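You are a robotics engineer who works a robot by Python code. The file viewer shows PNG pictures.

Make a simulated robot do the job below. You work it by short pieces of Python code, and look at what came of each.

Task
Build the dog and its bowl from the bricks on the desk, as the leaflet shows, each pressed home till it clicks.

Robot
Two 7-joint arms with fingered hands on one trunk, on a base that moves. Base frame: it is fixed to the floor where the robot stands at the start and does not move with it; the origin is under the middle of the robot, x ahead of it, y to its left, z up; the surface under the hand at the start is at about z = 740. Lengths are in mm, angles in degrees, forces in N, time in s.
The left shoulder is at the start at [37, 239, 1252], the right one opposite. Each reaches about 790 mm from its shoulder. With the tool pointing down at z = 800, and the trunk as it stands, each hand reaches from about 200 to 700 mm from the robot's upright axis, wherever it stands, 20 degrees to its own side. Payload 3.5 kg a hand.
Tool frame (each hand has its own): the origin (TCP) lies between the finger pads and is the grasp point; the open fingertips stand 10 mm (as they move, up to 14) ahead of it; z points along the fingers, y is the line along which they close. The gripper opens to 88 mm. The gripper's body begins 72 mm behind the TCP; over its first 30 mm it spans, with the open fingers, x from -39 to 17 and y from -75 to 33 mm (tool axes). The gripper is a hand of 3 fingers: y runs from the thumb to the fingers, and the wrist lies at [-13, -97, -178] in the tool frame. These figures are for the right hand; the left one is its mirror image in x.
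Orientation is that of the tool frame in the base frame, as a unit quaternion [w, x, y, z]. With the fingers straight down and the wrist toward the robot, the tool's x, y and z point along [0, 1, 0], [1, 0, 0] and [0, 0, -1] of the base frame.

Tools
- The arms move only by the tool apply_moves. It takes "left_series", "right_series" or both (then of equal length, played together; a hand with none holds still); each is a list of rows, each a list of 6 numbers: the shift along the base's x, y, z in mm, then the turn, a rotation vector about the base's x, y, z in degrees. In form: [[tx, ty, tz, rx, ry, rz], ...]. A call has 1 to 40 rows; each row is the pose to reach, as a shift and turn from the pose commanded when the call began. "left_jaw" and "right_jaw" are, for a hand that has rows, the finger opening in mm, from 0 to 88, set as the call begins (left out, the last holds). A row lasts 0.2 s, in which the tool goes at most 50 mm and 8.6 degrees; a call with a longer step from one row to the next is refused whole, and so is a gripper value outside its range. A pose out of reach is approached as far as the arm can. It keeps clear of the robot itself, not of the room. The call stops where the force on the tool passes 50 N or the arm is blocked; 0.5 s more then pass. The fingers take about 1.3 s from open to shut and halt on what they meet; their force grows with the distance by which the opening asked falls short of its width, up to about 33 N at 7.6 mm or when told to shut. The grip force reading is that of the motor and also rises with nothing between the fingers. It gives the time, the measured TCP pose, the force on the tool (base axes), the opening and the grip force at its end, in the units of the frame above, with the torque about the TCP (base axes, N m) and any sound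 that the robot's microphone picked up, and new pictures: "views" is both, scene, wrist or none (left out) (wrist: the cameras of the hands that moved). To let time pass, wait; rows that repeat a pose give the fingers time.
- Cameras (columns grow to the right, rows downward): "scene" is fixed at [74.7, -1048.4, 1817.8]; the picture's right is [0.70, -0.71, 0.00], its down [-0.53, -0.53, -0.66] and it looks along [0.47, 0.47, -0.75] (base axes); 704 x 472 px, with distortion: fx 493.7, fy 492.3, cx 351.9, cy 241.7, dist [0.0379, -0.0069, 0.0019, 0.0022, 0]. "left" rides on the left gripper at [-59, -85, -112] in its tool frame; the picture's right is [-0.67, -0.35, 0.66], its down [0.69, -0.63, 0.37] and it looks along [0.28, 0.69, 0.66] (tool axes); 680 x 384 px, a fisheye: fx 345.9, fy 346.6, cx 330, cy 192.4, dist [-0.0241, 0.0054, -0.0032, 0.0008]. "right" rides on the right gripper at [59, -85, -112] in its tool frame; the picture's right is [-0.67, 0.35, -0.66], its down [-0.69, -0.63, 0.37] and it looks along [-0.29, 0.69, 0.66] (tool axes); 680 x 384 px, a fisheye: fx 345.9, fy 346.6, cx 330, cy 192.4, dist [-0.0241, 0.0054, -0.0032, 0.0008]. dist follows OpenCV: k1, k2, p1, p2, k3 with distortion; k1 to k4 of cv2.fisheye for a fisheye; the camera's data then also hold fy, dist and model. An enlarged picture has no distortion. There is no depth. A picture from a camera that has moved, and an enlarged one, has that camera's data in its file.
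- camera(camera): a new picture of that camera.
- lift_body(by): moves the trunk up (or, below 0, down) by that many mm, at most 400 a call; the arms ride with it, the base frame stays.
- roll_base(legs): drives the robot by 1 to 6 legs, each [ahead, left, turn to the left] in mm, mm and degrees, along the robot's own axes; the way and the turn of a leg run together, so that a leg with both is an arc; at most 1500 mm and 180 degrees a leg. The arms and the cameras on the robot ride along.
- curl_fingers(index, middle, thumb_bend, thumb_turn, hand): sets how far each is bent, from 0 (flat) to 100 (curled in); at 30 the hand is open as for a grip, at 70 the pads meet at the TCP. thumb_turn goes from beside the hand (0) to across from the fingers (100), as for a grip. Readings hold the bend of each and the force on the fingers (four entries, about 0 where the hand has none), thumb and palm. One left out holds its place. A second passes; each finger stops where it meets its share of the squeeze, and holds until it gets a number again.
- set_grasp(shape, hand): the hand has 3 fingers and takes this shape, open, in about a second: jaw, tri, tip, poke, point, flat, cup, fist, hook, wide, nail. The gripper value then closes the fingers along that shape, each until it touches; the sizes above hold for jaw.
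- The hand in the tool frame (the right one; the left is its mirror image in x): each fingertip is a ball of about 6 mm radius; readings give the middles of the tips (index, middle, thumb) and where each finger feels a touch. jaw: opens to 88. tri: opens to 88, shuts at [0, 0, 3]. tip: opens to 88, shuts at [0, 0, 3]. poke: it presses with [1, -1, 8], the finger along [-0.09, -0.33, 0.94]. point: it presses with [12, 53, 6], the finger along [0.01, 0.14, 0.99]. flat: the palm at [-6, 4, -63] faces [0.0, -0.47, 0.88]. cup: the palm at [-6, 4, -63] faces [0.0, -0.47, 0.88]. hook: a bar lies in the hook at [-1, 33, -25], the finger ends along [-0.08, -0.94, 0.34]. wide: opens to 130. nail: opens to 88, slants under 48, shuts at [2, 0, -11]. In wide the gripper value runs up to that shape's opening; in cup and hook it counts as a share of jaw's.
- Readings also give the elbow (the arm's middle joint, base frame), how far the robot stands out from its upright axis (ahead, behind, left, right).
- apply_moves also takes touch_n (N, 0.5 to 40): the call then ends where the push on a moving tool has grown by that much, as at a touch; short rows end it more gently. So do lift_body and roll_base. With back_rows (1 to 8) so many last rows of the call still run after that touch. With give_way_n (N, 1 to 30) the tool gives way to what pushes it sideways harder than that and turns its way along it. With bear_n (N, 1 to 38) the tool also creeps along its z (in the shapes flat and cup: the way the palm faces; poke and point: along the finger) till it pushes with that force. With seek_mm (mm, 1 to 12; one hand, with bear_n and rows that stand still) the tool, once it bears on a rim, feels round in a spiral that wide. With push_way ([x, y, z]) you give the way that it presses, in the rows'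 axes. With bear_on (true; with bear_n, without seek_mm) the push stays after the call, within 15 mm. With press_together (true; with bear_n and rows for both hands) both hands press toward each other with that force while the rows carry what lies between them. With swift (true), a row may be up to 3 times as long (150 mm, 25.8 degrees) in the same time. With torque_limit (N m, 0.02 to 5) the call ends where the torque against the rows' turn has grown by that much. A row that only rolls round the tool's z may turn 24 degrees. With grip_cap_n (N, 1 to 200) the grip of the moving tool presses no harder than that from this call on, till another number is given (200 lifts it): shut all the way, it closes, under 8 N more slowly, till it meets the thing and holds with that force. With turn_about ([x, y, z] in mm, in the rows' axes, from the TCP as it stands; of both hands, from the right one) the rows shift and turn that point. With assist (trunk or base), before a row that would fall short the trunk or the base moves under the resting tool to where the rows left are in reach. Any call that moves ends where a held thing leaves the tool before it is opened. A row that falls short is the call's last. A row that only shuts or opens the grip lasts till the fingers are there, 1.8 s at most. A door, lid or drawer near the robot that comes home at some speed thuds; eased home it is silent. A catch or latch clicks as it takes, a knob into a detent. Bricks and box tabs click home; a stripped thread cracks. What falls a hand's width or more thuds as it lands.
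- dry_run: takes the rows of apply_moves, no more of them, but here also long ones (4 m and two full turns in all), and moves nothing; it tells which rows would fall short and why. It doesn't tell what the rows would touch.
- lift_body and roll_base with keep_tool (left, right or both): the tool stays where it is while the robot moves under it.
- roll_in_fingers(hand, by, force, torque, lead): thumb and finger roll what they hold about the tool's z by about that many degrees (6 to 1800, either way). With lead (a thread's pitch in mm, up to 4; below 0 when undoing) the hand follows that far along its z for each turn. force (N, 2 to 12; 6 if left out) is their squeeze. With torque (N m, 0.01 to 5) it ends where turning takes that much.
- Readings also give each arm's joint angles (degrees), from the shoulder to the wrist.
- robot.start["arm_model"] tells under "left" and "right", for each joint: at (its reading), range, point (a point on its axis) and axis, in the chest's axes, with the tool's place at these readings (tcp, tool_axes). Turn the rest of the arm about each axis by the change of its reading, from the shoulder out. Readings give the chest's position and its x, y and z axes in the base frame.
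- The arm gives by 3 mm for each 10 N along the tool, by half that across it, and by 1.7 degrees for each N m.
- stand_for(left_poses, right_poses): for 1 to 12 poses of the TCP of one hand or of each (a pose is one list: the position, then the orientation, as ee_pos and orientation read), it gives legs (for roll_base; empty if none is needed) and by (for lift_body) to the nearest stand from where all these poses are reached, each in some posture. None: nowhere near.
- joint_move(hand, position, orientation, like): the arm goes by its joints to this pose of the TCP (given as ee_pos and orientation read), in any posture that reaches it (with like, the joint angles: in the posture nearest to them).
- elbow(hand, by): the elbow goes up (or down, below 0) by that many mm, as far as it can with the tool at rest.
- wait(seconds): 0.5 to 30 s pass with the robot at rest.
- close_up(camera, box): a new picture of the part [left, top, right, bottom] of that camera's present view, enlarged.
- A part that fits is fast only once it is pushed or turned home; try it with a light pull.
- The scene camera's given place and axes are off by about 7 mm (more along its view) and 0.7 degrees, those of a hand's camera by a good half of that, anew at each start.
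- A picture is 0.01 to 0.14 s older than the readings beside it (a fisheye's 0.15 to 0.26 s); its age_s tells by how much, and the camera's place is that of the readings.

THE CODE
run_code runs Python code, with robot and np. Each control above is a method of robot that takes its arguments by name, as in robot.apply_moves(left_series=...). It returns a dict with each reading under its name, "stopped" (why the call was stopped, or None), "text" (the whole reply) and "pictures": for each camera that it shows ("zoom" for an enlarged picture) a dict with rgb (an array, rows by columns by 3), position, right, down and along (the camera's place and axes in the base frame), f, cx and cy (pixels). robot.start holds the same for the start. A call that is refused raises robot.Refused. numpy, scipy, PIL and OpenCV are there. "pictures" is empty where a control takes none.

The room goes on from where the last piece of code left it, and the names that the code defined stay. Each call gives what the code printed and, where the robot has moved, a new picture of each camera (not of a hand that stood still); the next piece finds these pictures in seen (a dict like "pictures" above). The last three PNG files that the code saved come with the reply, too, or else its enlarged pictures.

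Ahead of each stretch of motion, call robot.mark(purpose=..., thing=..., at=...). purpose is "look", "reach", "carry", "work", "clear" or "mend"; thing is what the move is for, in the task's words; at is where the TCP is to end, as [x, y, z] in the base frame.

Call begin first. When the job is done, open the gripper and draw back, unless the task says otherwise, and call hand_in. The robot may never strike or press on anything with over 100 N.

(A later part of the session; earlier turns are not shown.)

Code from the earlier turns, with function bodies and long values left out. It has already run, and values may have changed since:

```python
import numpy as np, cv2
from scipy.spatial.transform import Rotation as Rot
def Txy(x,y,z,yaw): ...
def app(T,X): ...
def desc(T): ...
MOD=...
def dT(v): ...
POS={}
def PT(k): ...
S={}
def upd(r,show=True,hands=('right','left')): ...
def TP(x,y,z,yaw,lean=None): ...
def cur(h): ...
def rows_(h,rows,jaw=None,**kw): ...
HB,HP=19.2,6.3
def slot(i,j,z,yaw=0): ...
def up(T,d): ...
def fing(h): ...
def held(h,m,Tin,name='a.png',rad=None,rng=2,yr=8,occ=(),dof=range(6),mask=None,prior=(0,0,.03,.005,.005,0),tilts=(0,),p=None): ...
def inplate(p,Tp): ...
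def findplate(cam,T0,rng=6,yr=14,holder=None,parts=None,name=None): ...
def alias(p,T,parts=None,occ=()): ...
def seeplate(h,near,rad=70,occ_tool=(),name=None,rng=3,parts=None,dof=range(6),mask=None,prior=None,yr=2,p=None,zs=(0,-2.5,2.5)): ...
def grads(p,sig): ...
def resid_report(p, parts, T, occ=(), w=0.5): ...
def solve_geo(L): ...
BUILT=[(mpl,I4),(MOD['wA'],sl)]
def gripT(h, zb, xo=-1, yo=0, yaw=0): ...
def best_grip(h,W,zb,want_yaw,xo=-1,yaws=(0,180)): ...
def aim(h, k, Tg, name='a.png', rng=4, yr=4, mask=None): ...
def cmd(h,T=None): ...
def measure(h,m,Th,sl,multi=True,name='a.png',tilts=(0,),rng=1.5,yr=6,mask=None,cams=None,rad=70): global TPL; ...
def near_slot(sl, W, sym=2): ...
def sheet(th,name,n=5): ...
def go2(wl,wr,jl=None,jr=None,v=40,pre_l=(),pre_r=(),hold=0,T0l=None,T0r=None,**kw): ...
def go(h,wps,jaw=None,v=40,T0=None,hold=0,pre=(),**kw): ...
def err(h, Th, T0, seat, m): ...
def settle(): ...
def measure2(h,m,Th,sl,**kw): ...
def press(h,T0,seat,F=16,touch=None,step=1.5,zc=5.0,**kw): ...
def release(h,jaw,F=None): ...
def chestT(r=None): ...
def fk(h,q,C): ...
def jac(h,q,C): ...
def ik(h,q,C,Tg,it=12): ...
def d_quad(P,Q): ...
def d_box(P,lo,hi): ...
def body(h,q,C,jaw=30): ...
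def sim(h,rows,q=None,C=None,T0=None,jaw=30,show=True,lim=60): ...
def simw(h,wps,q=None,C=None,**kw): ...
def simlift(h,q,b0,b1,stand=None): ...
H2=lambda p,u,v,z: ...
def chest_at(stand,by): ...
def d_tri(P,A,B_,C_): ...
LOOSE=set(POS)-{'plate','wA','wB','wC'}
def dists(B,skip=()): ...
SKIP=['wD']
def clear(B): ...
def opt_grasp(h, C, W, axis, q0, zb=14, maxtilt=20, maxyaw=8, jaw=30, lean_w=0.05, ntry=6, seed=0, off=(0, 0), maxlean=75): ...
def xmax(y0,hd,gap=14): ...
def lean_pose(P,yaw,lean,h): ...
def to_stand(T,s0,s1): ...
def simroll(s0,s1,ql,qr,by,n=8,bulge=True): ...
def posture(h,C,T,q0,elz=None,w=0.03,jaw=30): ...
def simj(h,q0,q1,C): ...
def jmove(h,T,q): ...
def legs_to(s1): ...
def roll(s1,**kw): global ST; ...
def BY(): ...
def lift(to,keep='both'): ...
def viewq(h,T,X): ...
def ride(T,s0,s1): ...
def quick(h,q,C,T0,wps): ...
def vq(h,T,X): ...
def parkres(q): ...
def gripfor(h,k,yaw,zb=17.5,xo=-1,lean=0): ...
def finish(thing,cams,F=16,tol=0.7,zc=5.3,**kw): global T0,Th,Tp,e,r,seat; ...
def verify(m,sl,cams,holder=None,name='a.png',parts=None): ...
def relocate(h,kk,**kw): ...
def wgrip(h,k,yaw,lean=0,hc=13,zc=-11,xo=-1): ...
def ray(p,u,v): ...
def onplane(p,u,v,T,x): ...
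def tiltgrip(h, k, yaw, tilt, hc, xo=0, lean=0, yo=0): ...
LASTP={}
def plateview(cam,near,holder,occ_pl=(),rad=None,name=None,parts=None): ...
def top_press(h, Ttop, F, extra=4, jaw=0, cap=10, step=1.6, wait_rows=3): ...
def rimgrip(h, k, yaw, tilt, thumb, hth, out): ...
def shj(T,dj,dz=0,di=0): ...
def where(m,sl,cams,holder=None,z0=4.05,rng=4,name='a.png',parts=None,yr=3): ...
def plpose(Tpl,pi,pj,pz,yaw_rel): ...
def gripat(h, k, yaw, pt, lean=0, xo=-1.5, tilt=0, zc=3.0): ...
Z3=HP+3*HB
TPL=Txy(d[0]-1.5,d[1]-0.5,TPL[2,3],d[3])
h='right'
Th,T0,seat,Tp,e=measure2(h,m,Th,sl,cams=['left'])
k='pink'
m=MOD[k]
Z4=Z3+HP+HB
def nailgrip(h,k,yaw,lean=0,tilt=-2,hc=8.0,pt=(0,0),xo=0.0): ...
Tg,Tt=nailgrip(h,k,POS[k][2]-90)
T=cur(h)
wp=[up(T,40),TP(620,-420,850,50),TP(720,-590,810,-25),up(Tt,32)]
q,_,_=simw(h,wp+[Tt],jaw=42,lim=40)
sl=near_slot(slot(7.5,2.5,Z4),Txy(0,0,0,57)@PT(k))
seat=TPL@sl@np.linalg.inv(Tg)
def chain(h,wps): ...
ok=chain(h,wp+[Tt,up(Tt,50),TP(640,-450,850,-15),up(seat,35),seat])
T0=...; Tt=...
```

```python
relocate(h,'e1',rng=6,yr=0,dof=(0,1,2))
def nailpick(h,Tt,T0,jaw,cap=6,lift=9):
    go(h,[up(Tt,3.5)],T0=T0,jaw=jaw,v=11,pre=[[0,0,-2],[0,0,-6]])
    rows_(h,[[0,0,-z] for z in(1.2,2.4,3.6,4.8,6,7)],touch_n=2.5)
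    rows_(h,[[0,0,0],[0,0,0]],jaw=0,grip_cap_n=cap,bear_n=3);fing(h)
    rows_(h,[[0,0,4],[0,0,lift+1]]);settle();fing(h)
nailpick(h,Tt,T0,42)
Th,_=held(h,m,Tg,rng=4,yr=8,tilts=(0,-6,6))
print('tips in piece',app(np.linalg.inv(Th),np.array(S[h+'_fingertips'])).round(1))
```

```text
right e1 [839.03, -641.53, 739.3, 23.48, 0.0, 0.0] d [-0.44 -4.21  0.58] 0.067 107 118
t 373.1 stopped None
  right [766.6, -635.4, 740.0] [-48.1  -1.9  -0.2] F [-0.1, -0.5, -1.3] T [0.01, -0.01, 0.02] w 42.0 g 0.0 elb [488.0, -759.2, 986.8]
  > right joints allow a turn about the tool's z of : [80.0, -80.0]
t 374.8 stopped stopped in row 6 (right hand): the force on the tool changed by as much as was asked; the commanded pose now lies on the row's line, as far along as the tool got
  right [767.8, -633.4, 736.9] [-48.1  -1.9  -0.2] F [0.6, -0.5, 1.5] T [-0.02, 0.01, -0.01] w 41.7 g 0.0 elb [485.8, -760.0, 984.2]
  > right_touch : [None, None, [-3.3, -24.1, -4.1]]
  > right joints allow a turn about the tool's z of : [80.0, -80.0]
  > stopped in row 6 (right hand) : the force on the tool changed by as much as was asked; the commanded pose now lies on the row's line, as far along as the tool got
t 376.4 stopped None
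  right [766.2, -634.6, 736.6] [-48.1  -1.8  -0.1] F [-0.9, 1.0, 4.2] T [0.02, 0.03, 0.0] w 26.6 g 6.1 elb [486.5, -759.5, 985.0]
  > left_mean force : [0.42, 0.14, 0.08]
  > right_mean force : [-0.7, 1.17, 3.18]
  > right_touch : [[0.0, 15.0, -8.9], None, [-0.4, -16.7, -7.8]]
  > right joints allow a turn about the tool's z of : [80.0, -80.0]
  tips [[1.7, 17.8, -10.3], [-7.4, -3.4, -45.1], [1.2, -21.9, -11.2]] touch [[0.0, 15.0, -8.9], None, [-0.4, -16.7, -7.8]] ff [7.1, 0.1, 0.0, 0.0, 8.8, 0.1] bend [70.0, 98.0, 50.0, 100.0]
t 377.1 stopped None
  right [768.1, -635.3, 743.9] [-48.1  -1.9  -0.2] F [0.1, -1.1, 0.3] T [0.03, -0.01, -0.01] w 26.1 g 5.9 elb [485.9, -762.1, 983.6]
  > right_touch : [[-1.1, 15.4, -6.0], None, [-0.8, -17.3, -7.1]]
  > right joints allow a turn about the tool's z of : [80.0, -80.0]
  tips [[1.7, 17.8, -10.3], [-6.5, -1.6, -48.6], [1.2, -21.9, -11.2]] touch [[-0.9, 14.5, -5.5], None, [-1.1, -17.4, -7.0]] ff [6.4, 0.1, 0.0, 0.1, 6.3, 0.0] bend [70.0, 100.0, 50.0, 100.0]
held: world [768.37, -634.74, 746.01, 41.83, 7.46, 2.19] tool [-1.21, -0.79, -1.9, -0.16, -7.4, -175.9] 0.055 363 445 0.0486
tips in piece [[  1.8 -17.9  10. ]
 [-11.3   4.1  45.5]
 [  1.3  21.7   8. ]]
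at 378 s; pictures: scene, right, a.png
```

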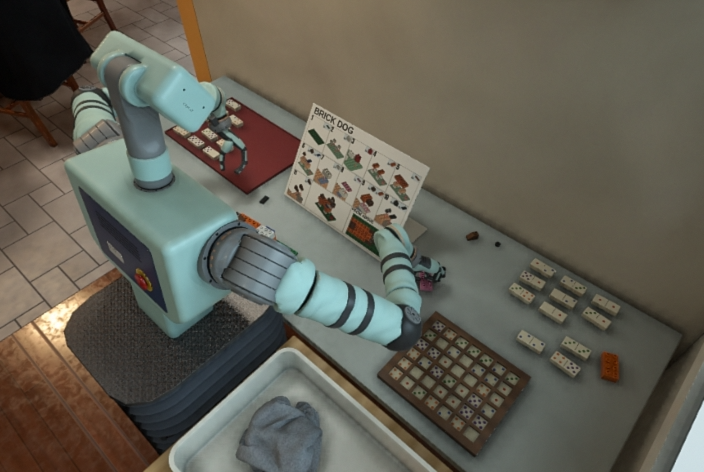

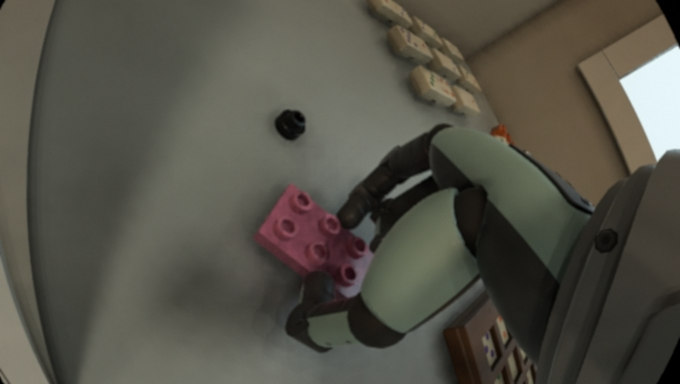

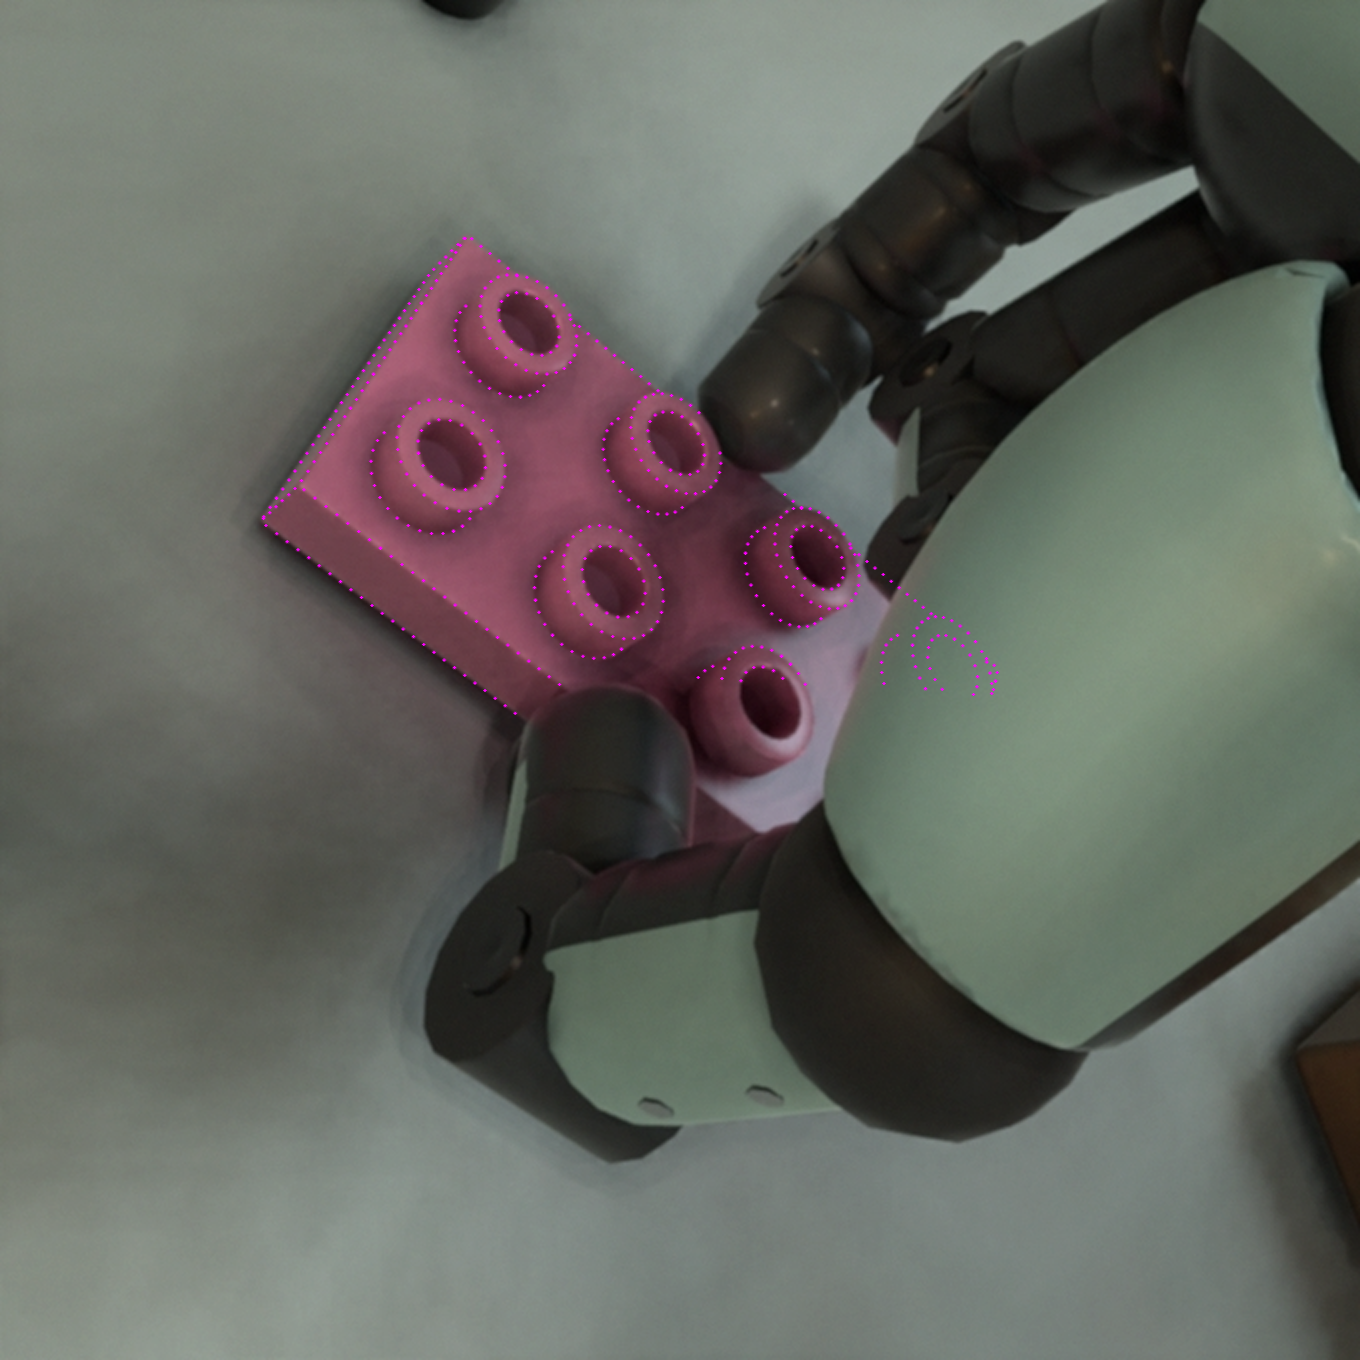

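```python
sl=near_slot(slot(7.5,2.5,Z4),Txy(0,0,0,57)@cur(h)@Th);seat=TPL@sl@np.linalg.inv(Th);print(desc(seat))
T=cur(h);wp=[up(T,50),TP(650,-470,850,-15),up(seat,40),up(seat,18)]
simw(h,wp,lim=40)
robot.mark(purpose='carry',thing='pink 2x4 plate',at=[float(v) for v in seat[:3,3]])
go(h,wp,v=36);fing(h)
Th,T0,seat,Tp,e=measure2(h,m,Th,sl,cams=['left'],tilts=(0,-6,6,-12,12),yr=6)
```

```text
[535.33, -256.47, 827.24, 99.17, -7.39, 175.89]
right ikerr 0.1 elbow [ 516. -573.  938.] wrist [ 433. -308. 1013.] q [  48.   11.  -78.  121.   51. -136.  142.] {'leaflet': (29, 'camera'), 'e1': (37, 'finger'), 'build': (2, 'finger')}
t 381.2 stopped None
  right [535.2, -258.1, 846.6] [ 8.7 -4.2  7.4] F [-0.4, -0.4, -0.8] T [-0.01, 0.0, -0.01] w 19.0 g 6.2 elb [513.1, -571.7, 936.9]
  > right_touch : [[2.4, 14.4, -5.7], None, [-1.2, -14.4, -5.0]]
  > right joints allow a turn about the tool's z of : [20.0, -160.0]
  tips [[1.9, 14.3, -9.8], [-6.5, -1.6, -48.6], [2.1, -18.4, -11.4]] touch [[2.4, 14.4, -5.7], None, [-1.2, -14.4, -5.0]] ff [19.9, 0.0, 0.1, 0.0, 4.8, 0.0] bend [72.0, 100.0, 50.0, 100.0]
plate [530.01, -224.75, 738.84, -80.94, -0.04, -0.01] 0.104 2593 3185 age 0.186
held: world [538.1, -255.03, 845.32, 103.03, 0.53, -4.37] tool [-0.82, 1.96, 0.66, -4.35, -7.71, -179.59] 0.047 350 419 0.0487
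 single brick - seat: xyz [ 3.05  1.26 17.06] rot [ 0.36 -4.39  3.98]
left plate [528.17, -227.71, 739.38, -80.98, -0.03, 0.15] 0.122 2803 3015
 multi 0.069 brick - seat: xyz [ 3.23  1.29 16.87] rot [ 0.43 -4.52  4.07]
 miss,zmin,zmax [5.21, 16.07, 17.66] F [0.1, 0.1, -0.3]
at 382 s; pictures: scene, right, a.png
```

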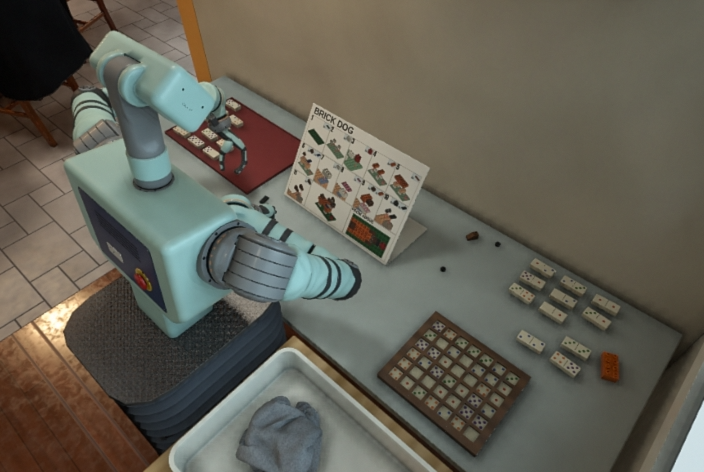

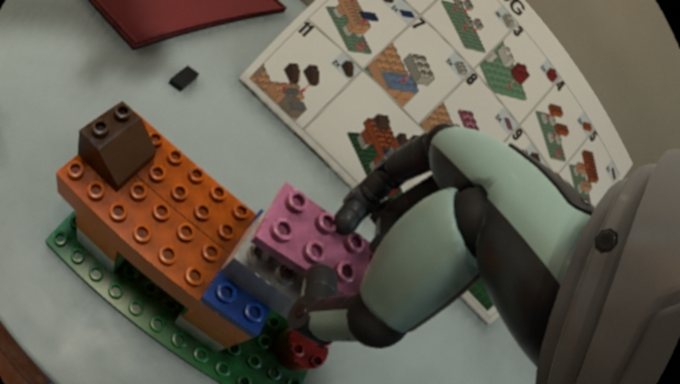

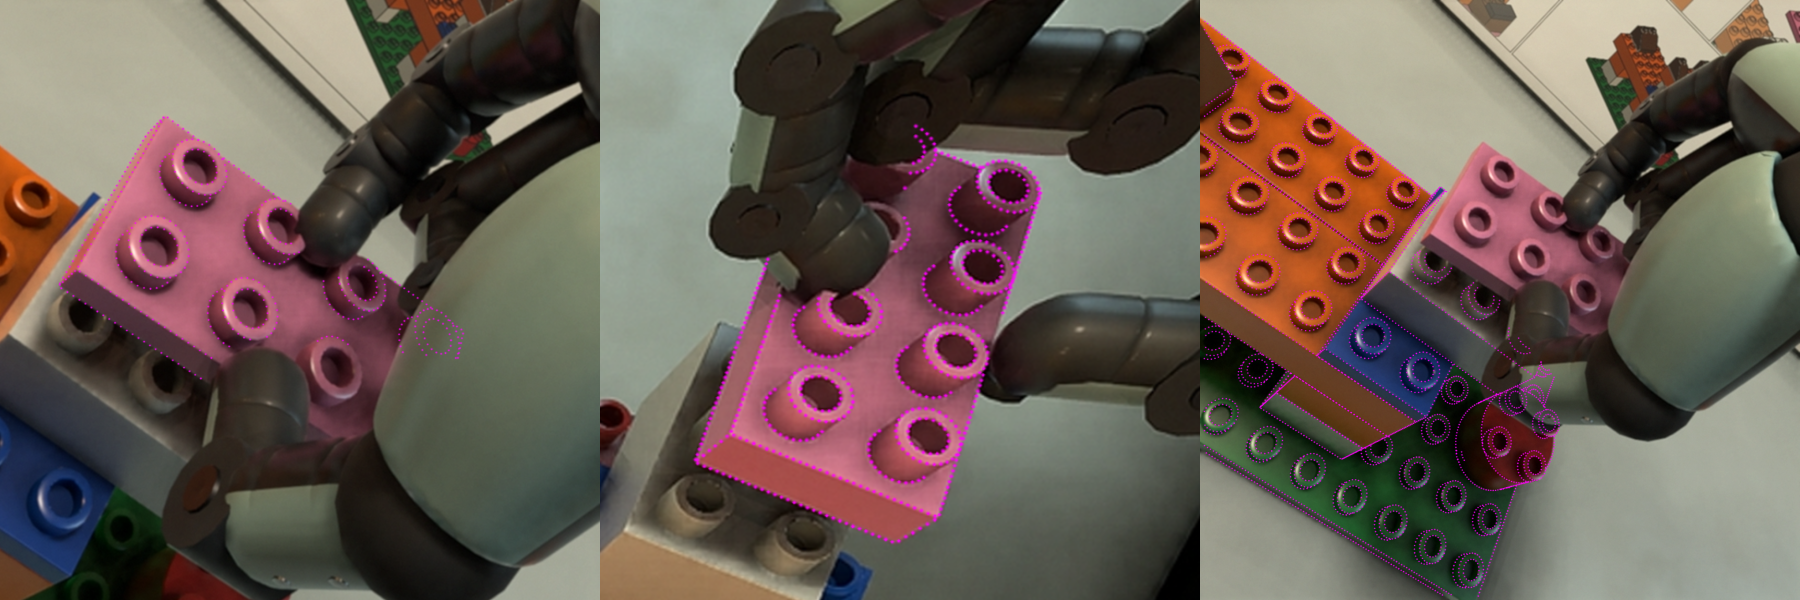

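```python
go(h,[up(seat,10),up(seat,5.6)],T0=T0,v=8)
Th,T0,seat,Tp,e=measure2(h,m,Th,sl,cams=['left'],tilts=(0,-4,4),yr=6);fing(h)
```

```text
t 382.7 stopped None
  right [531.4, -257.3, 834.5] [4.6 0.1 7.6] F [0.2, -1.3, 0.0] T [-0.01, -0.02, -0.01] w 19.0 g 6.7 elb [498.9, -568.5, 925.2]
  > right_touch : [[1.6, 15.0, -5.4], None, [-1.9, -13.6, -5.1]]
  > right joints allow a turn about the tool's z of : [20.0, -160.0]
plate [530.89, -226.47, 738.36, -80.86, -0.06, -0.03] 0.107 2410 2906 age 0.203
held: world [535.37, -257.57, 833.07, 99.03, 0.2, -0.15] tool [-0.85, 1.99, 0.69, -4.35, -7.71, -179.63] 0.048 358 419 0.0495
 single brick - seat: xyz [-0.64  0.39  5.28] rot [-0.11 -0.21 -0.11]
left plate [528.15, -227.59, 739.34, -80.98, -0.05, 0.15] 0.128 2753 2955
 multi 0.073 brick - seat: xyz [-0.46  0.4   5.07] rot [-0.1  -0.34  0.02]
 miss,zmin,zmax [0.62, 4.97, 5.18] F [-0.2, -0.1, -1.0]
  tips [[1.9, 14.3, -9.8], [-6.5, -1.6, -48.6], [2.1, -18.4, -11.4]] touch [[2.0, 14.0, -5.3], None, [-0.9, -14.0, -4.5]] ff [19.9, 0.1, 0.0, 0.0, 4.7, 0.0] bend [72.0, 100.0, 50.0, 100.0]
at 383 s; pictures: scene, right, a.png
```

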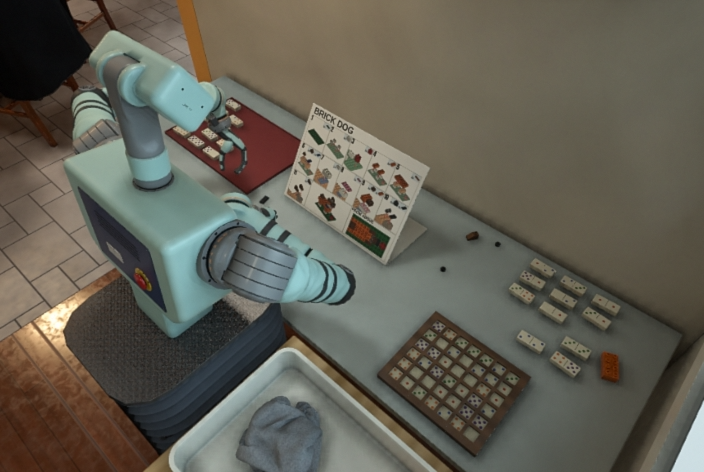

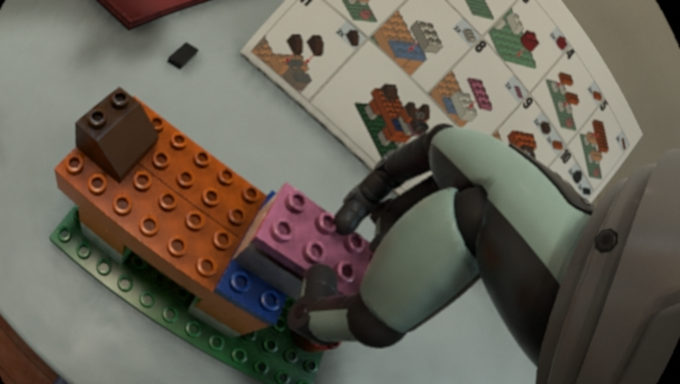

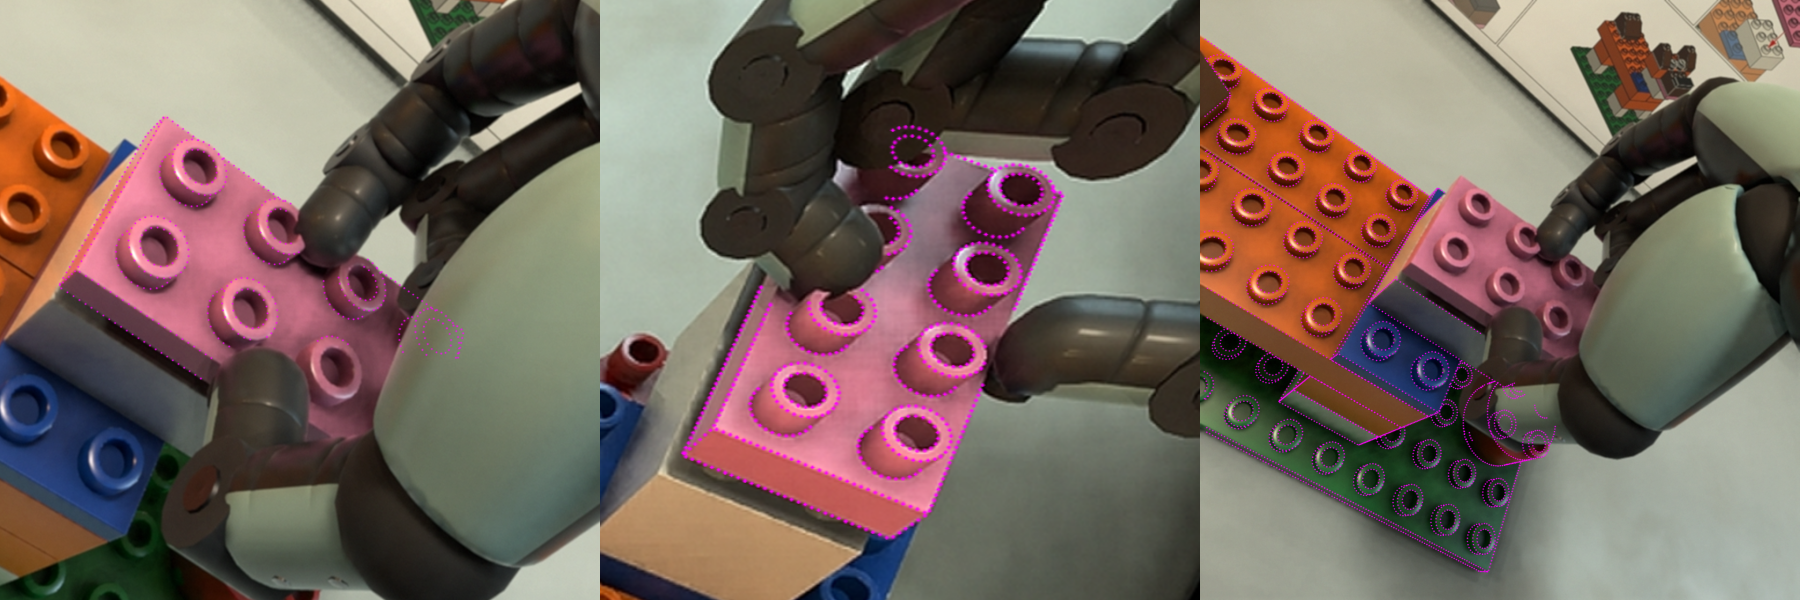

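```python
d=seat[:3,3]-T0[:3,3]
robot.mark(purpose='work',thing='set the pink plate on its studs',at=[float(v) for v in up(seat,3)[:3,3]])
r=rows_(h,[[d[0],d[1],z] for z in(-0.3,-1.2,-2.2,-3.2,-4.2,-5.2)],touch_n=7)
Th,T0,seat,Tp,e=measure2(h,m,Th,sl,cams=['left'],yr=4);fing(h)
```

```text
t 385.1 stopped stopped in row 6 (right hand): the force on the tool changed by as much as was asked; the commanded pose now lies on the row's line, as far along as the tool got
  right [531.9, -256.6, 832.6] [4.7 0.  7.5] F [0.8, 0.3, 2.0] T [0.0, 0.0, 0.03] w 19.3 g 6.1 elb [502.8, -569.1, 925.8]
  > right_touch : [[1.6, 14.1, -6.0], None, [0.2, -14.0, -6.1]]
  > right joints allow a turn about the tool's z of : [20.0, -160.0]
  > stopped in row 6 (right hand) : the force on the tool changed by as much as was asked; the commanded pose now lies on the row's line, as far along as the tool got
plate [530.66, -224.92, 739.87, -80.73, -0.15, 0.0] 0.104 2274 2764 age 0.2
held: world [535.8, -256.39, 832.72, 99.44, -0.47, -0.05] tool [-0.8, 2.24, 0.46, -4.77, -6.97, -179.43] 0.039 351 414 0.0497
 single brick - seat: xyz [ 0.03 -0.11  3.37] rot [0.61 0.06 0.17]
left plate [528.85, -227.03, 739.38, -80.81, -0.05, 0.17] 0.123 2731 2902
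 multi 0.072 brick - seat: xyz [ 0.17 -0.09  3.25] rot [ 0.63 -0.09  0.33]
 miss,zmin,zmax [0.33, 2.97, 3.53] F [0.6, -0.6, 0.8]
  tips [[1.9, 13.4, -11.6], [-6.5, -1.6, -48.6], [1.9, -18.3, -12.3]] touch [[0.9, 14.5, -5.6], None, [-0.5, -13.2, -4.8]] ff [24.5, 0.1, 0.0, 0.0, 6.3, 0.1] bend [72.0, 100.0, 50.0, 100.0]
at 386 s; pictures: scene, a.png
```

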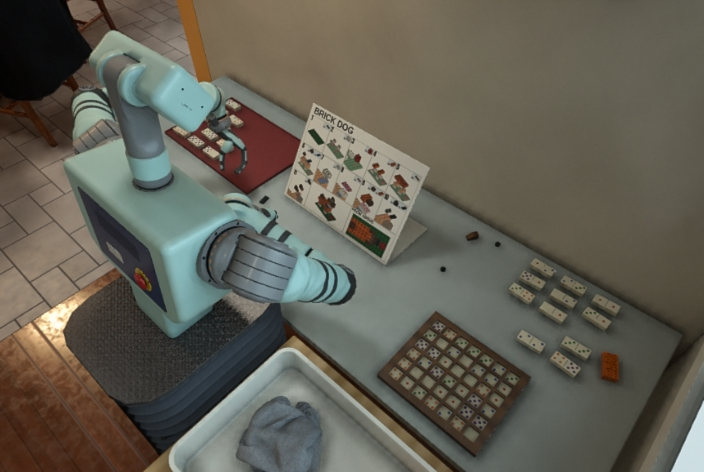

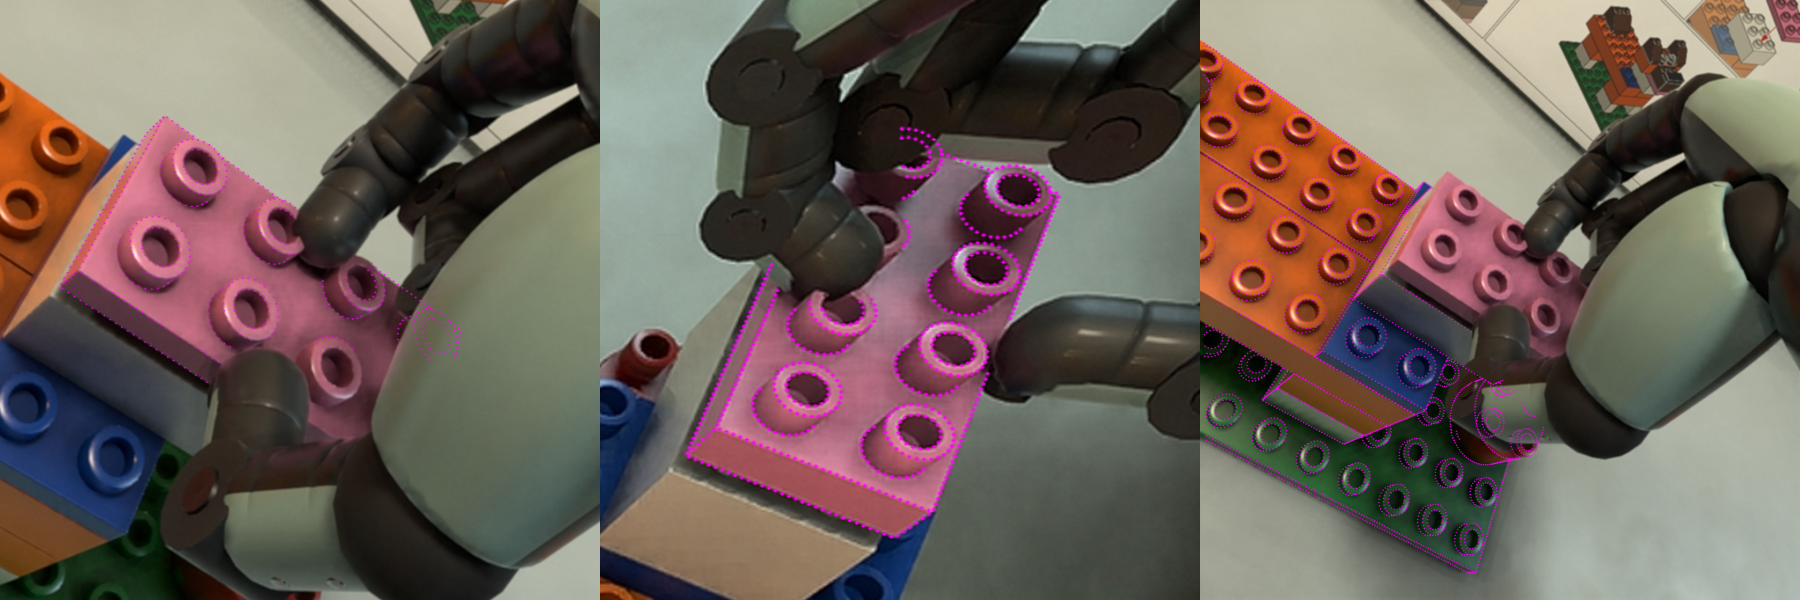

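```python
import inspect
print(cur('right'), cmd('right'))
print(k, sl, TPL)
```

```text
[[-8.14142796e-02  9.96619905e-01 -1.09763073e-02  5.31900000e+02]
 [ 9.88171669e-01  8.21503002e-02  1.29491626e-01 -2.56600000e+02]
 [ 1.29955639e-01 -3.04008512e-04 -9.91519763e-01  8.32600000e+02]
 [ 0.00000000e+00  0.00000000e+00  0.00000000e+00  1.00000000e+00]] [[-8.14142796e-02  9.96619905e-01 -1.09763073e-02  5.31900000e+02]
 [ 9.88171669e-01  8.21503002e-02  1.29491626e-01 -2.56600000e+02]
 [ 1.29955639e-01 -3.04008512e-04 -9.91519763e-01  8.32600000e+02]
 [ 0.00000000e+00  0.00000000e+00  0.00000000e+00  1.00000000e+00]]
pink [[-1.0000000e+00 -1.2246468e-16  0.0000000e+00  3.2000000e+01]
 [ 1.2246468e-16 -1.0000000e+00  0.0000000e+00  0.0000000e+00]
 [ 0.0000000e+00  0.0000000e+00  1.0000000e+00  8.9400000e+01]
 [ 0.0000000e+00  0.0000000e+00  0.0000000e+00  1.0000000e+00]] [[ 1.61087083e-01  9.86940197e-01  0.00000000e+00  5.30660000e+02]
 [-9.86940197e-01  1.61087083e-01 -0.00000000e+00 -2.24920000e+02]
 [-0.00000000e+00  0.00000000e+00  1.00000000e+00  7.39311507e+02]
 [ 0.00000000e+00  0.00000000e+00  0.00000000e+00  1.00000000e+00]]
at 386 s; pictures: none, as the robot has not moved
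```

```python
q=robot.camera(camera='right');q2=robot.camera(camera='left')
from PIL import Image
Image.fromarray(np.vstack([q['pictures']['right']['rgb'],q2['pictures']['left']['rgb']])).save('a.png')
fing('right')
print({k_:v for k_,v in S.items() if 'right' in k_})
```

```text
tips [[1.9, 13.4, -11.6], [-6.5, -1.6, -48.6], [1.9, -18.3, -12.3]] touch [[0.9, 14.5, -5.6], None, [-0.5, -13.2, -4.8]] ff [24.5, 0.1, 0.0, 0.0, 6.3, 0.1] bend [72.0, 100.0, 50.0, 100.0]
{'right_ee_pos': [531.9, -256.6, 832.6], 'right_orientation': [-0.048, 0.676, 0.734, 0.044], 'right_ft_force': [0.6, -0.6, 0.8], 'right_torque': [0.04, 0.04, -0.03], 'right_grip_width': 19.3, 'right_grasp_force': 6.1, 'right_shape': 'nail', 'right_bend': [72.0, 100.0, 50.0, 100.0], 'right_finger forces': [24.5, 0.1, 0.0, 0.0, 6.3, 0.1], 'right_fingertips': [[1.9, 13.4, -11.6], [-6.5, -1.6, -48.6], [1.9, -18.3, -12.3]], 'right_joint angles': [44.3, 9.1, -75.8, 119.3, 53.1, -138.4, 144.0], 'right_elbow': [502.8, -569.1, 925.8], "right joints allow a turn about the tool's z of": [20.0, -160.0], 'right_mean force': [-0.13, -0.06, 1.39], 'right_touch': [[0.9, 14.5, -5.6], None, [-0.5, -13.2, -4.8]], 'stopped in row 7 (right hand)': "the force on the tool changed by as much as was asked; the commanded pose now lies on the row's line, as far along as the tool got", 'stopped in row 9 (right hand)': "the force on the tool changed by as much as was asked; the commanded pose now lies on the row's line, as far along as the tool got", 'stopped in row 6 (right hand)': "the force on the tool changed by as much as was asked; the commanded pose now lies on the row's line, as far along as the tool got"}
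at 386 s; pictures: a.png
```

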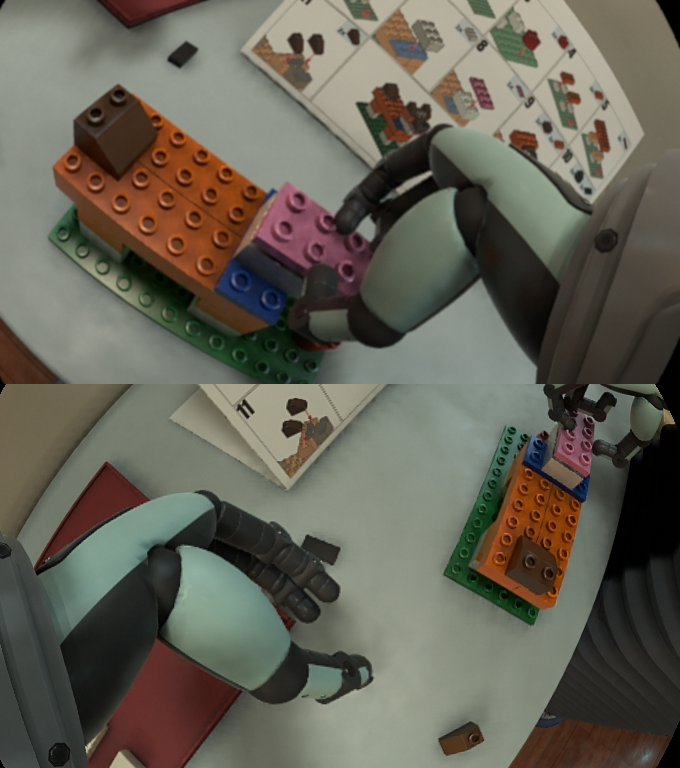

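```python
robot.mark(purpose='clear',thing='pink plate',at=[531.9,-256.6,860.0])
r=rows_('right',[[0,0,0],[0,0,0],[0,0,0.3]],jaw=38);fing('right');print(S['right_ft_force'])
q=robot.camera(camera='right');Image.fromarray(q['pictures']['right']['rgb']).save('a.png')
```

```text
t 387.1 stopped None
  right [531.2, -257.0, 833.8] [4.7 0.  7.5] F [-0.1, 0.7, 3.3] T [0.02, -0.02, 0.04] w 41.6 g 0.0 elb [498.0, -569.2, 926.0]
  > right_touch : [[-1.2, 28.8, -5.6], None, None]
  > right joints allow a turn about the tool's z of : [20.0, -160.0]
  tips [[0.8, 27.2, -10.8], [-7.0, -3.8, -40.2], [1.1, -26.4, -10.2]] touch [[-1.2, 28.8, -5.6], None, None] ff [33.8, 0.0, 0.0, 0.0, 0.1, 0.1] bend [59.0, 93.0, 39.0, 100.0]
[-0.1, 0.7, 3.3]
at 387 s; pictures: scene, right, a.png
```

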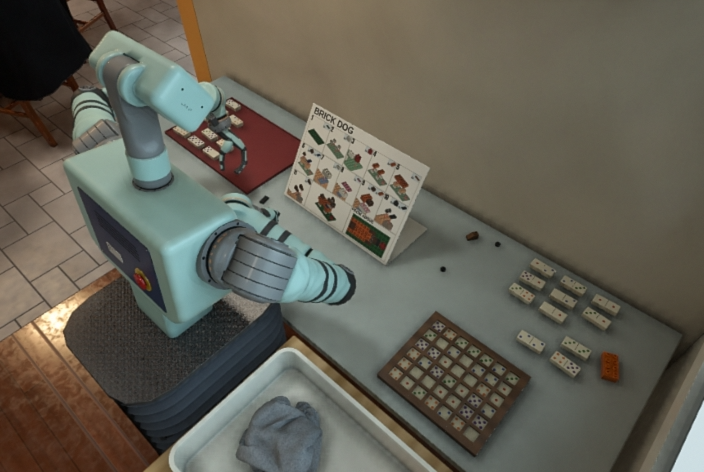

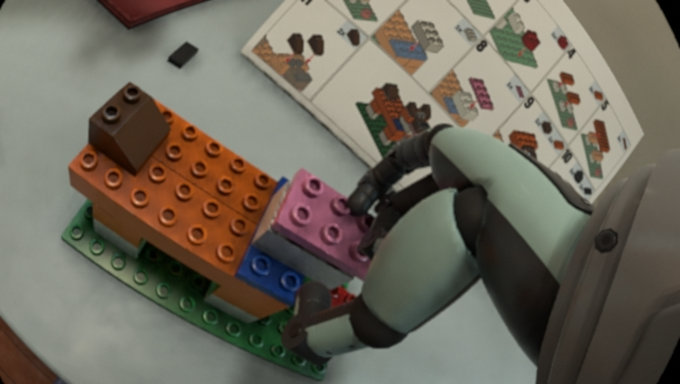

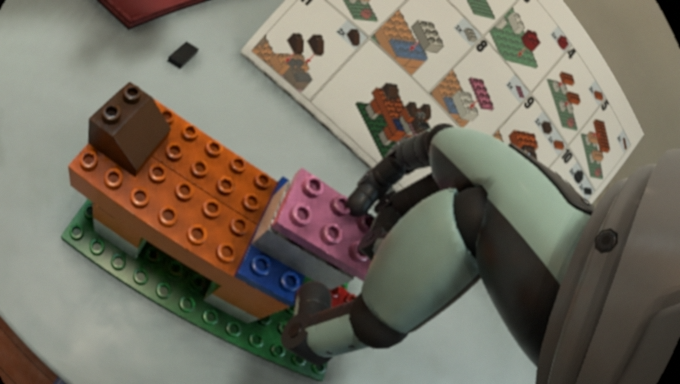

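```python
z1=robot.close_up(camera='right',box=[240,130,440,330])['pictures']['zoom']['rgb']
z2=robot.close_up(camera='left',box=[440,0,680,200])['pictures']['zoom']['rgb']
print(z1.shape,z2.shape)
Image.fromarray(z1).save('a.png');Image.fromarray(z2).save('b.png')
```

```text
(680, 680, 3) (680, 680, 3)
at 387 s; pictures: a.png, b.png
```

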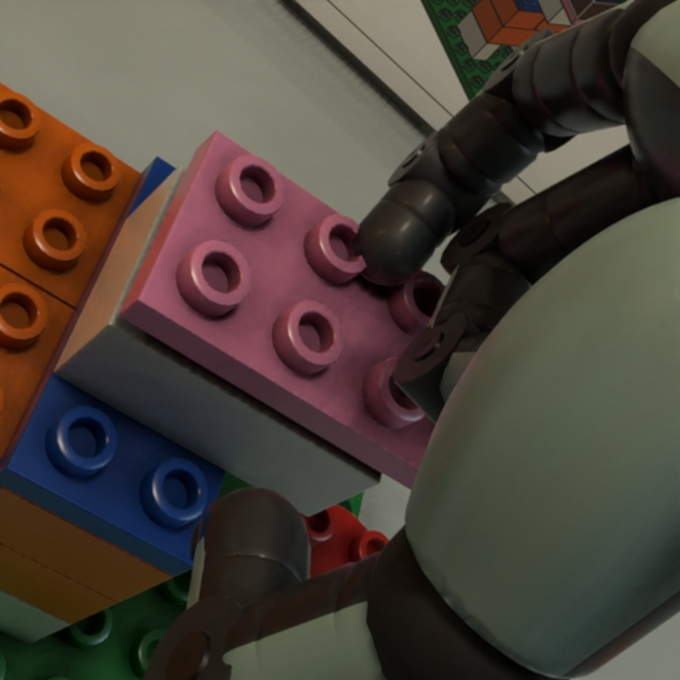

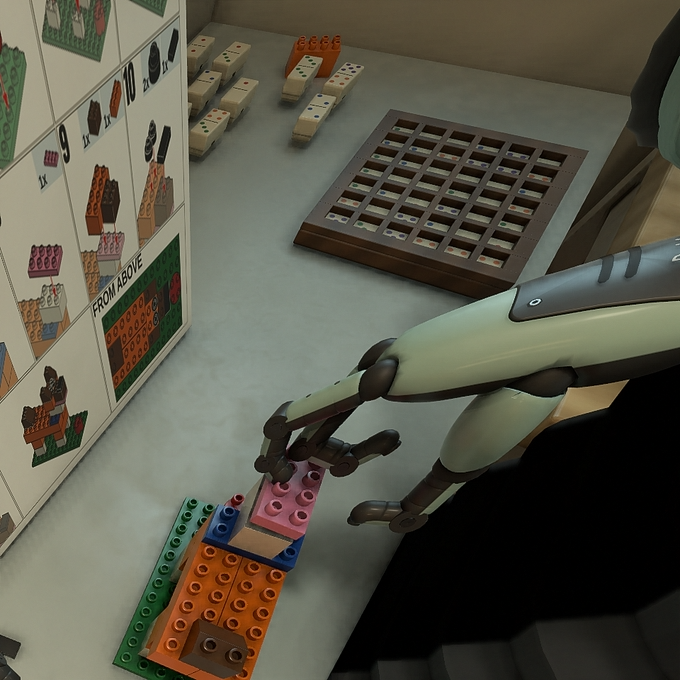

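```python
Tg0=TPL.copy();Tg0[0,3]+=8
Ta=findplate('right',Tg0,rng=8,yr=12,holder='right',name='a.png')
Tb=findplate('left',Tg0,rng=8,yr=12,holder='right',name='b.png')
LASTP['right']=Ta;LASTP['left']=Tb
TPLold=TPL.copy();TPL=Ta.copy()
Bp,Ts=where(m,sl,['right','left'],'right',z0=3.3,name='c.png')
for q,T in Ts: print(desc(T),Rot.from_matrix(T[:3,:3]).as_euler('ZYX',degrees=True).round(2))
```

```text
right plate [543.91, -227.64, 740.5, -77.11, 0.0, 0.0] 0.148 3449 4332
left plate [540.49, -228.55, 739.6, -77.29, 0.0, 0.0] 0.153 4188 4805
right plate [543.8, -227.86, 740.79, -77.13, -0.17, -0.04] 0.109 2367 2792
left plate [540.64, -228.75, 739.36, -77.23, -0.06, 0.17] 0.145 3334 3626
where: plate-frame offset [0.11 0.15 3.75] rot [4.18 0.51 0.22] corner z [4.62 2.32 5.18 2.88] 0.078 820 998
[543.8, -227.86, 740.79, -77.13, -0.17, -0.04] [-7.713e+01 -1.700e-01 -4.000e-02]
[540.64, -228.75, 739.36, -77.23, -0.06, 0.17] [-7.723e+01 -6.000e-02  1.700e-01]
at 387 s; pictures: a.png, b.png, c.png
```

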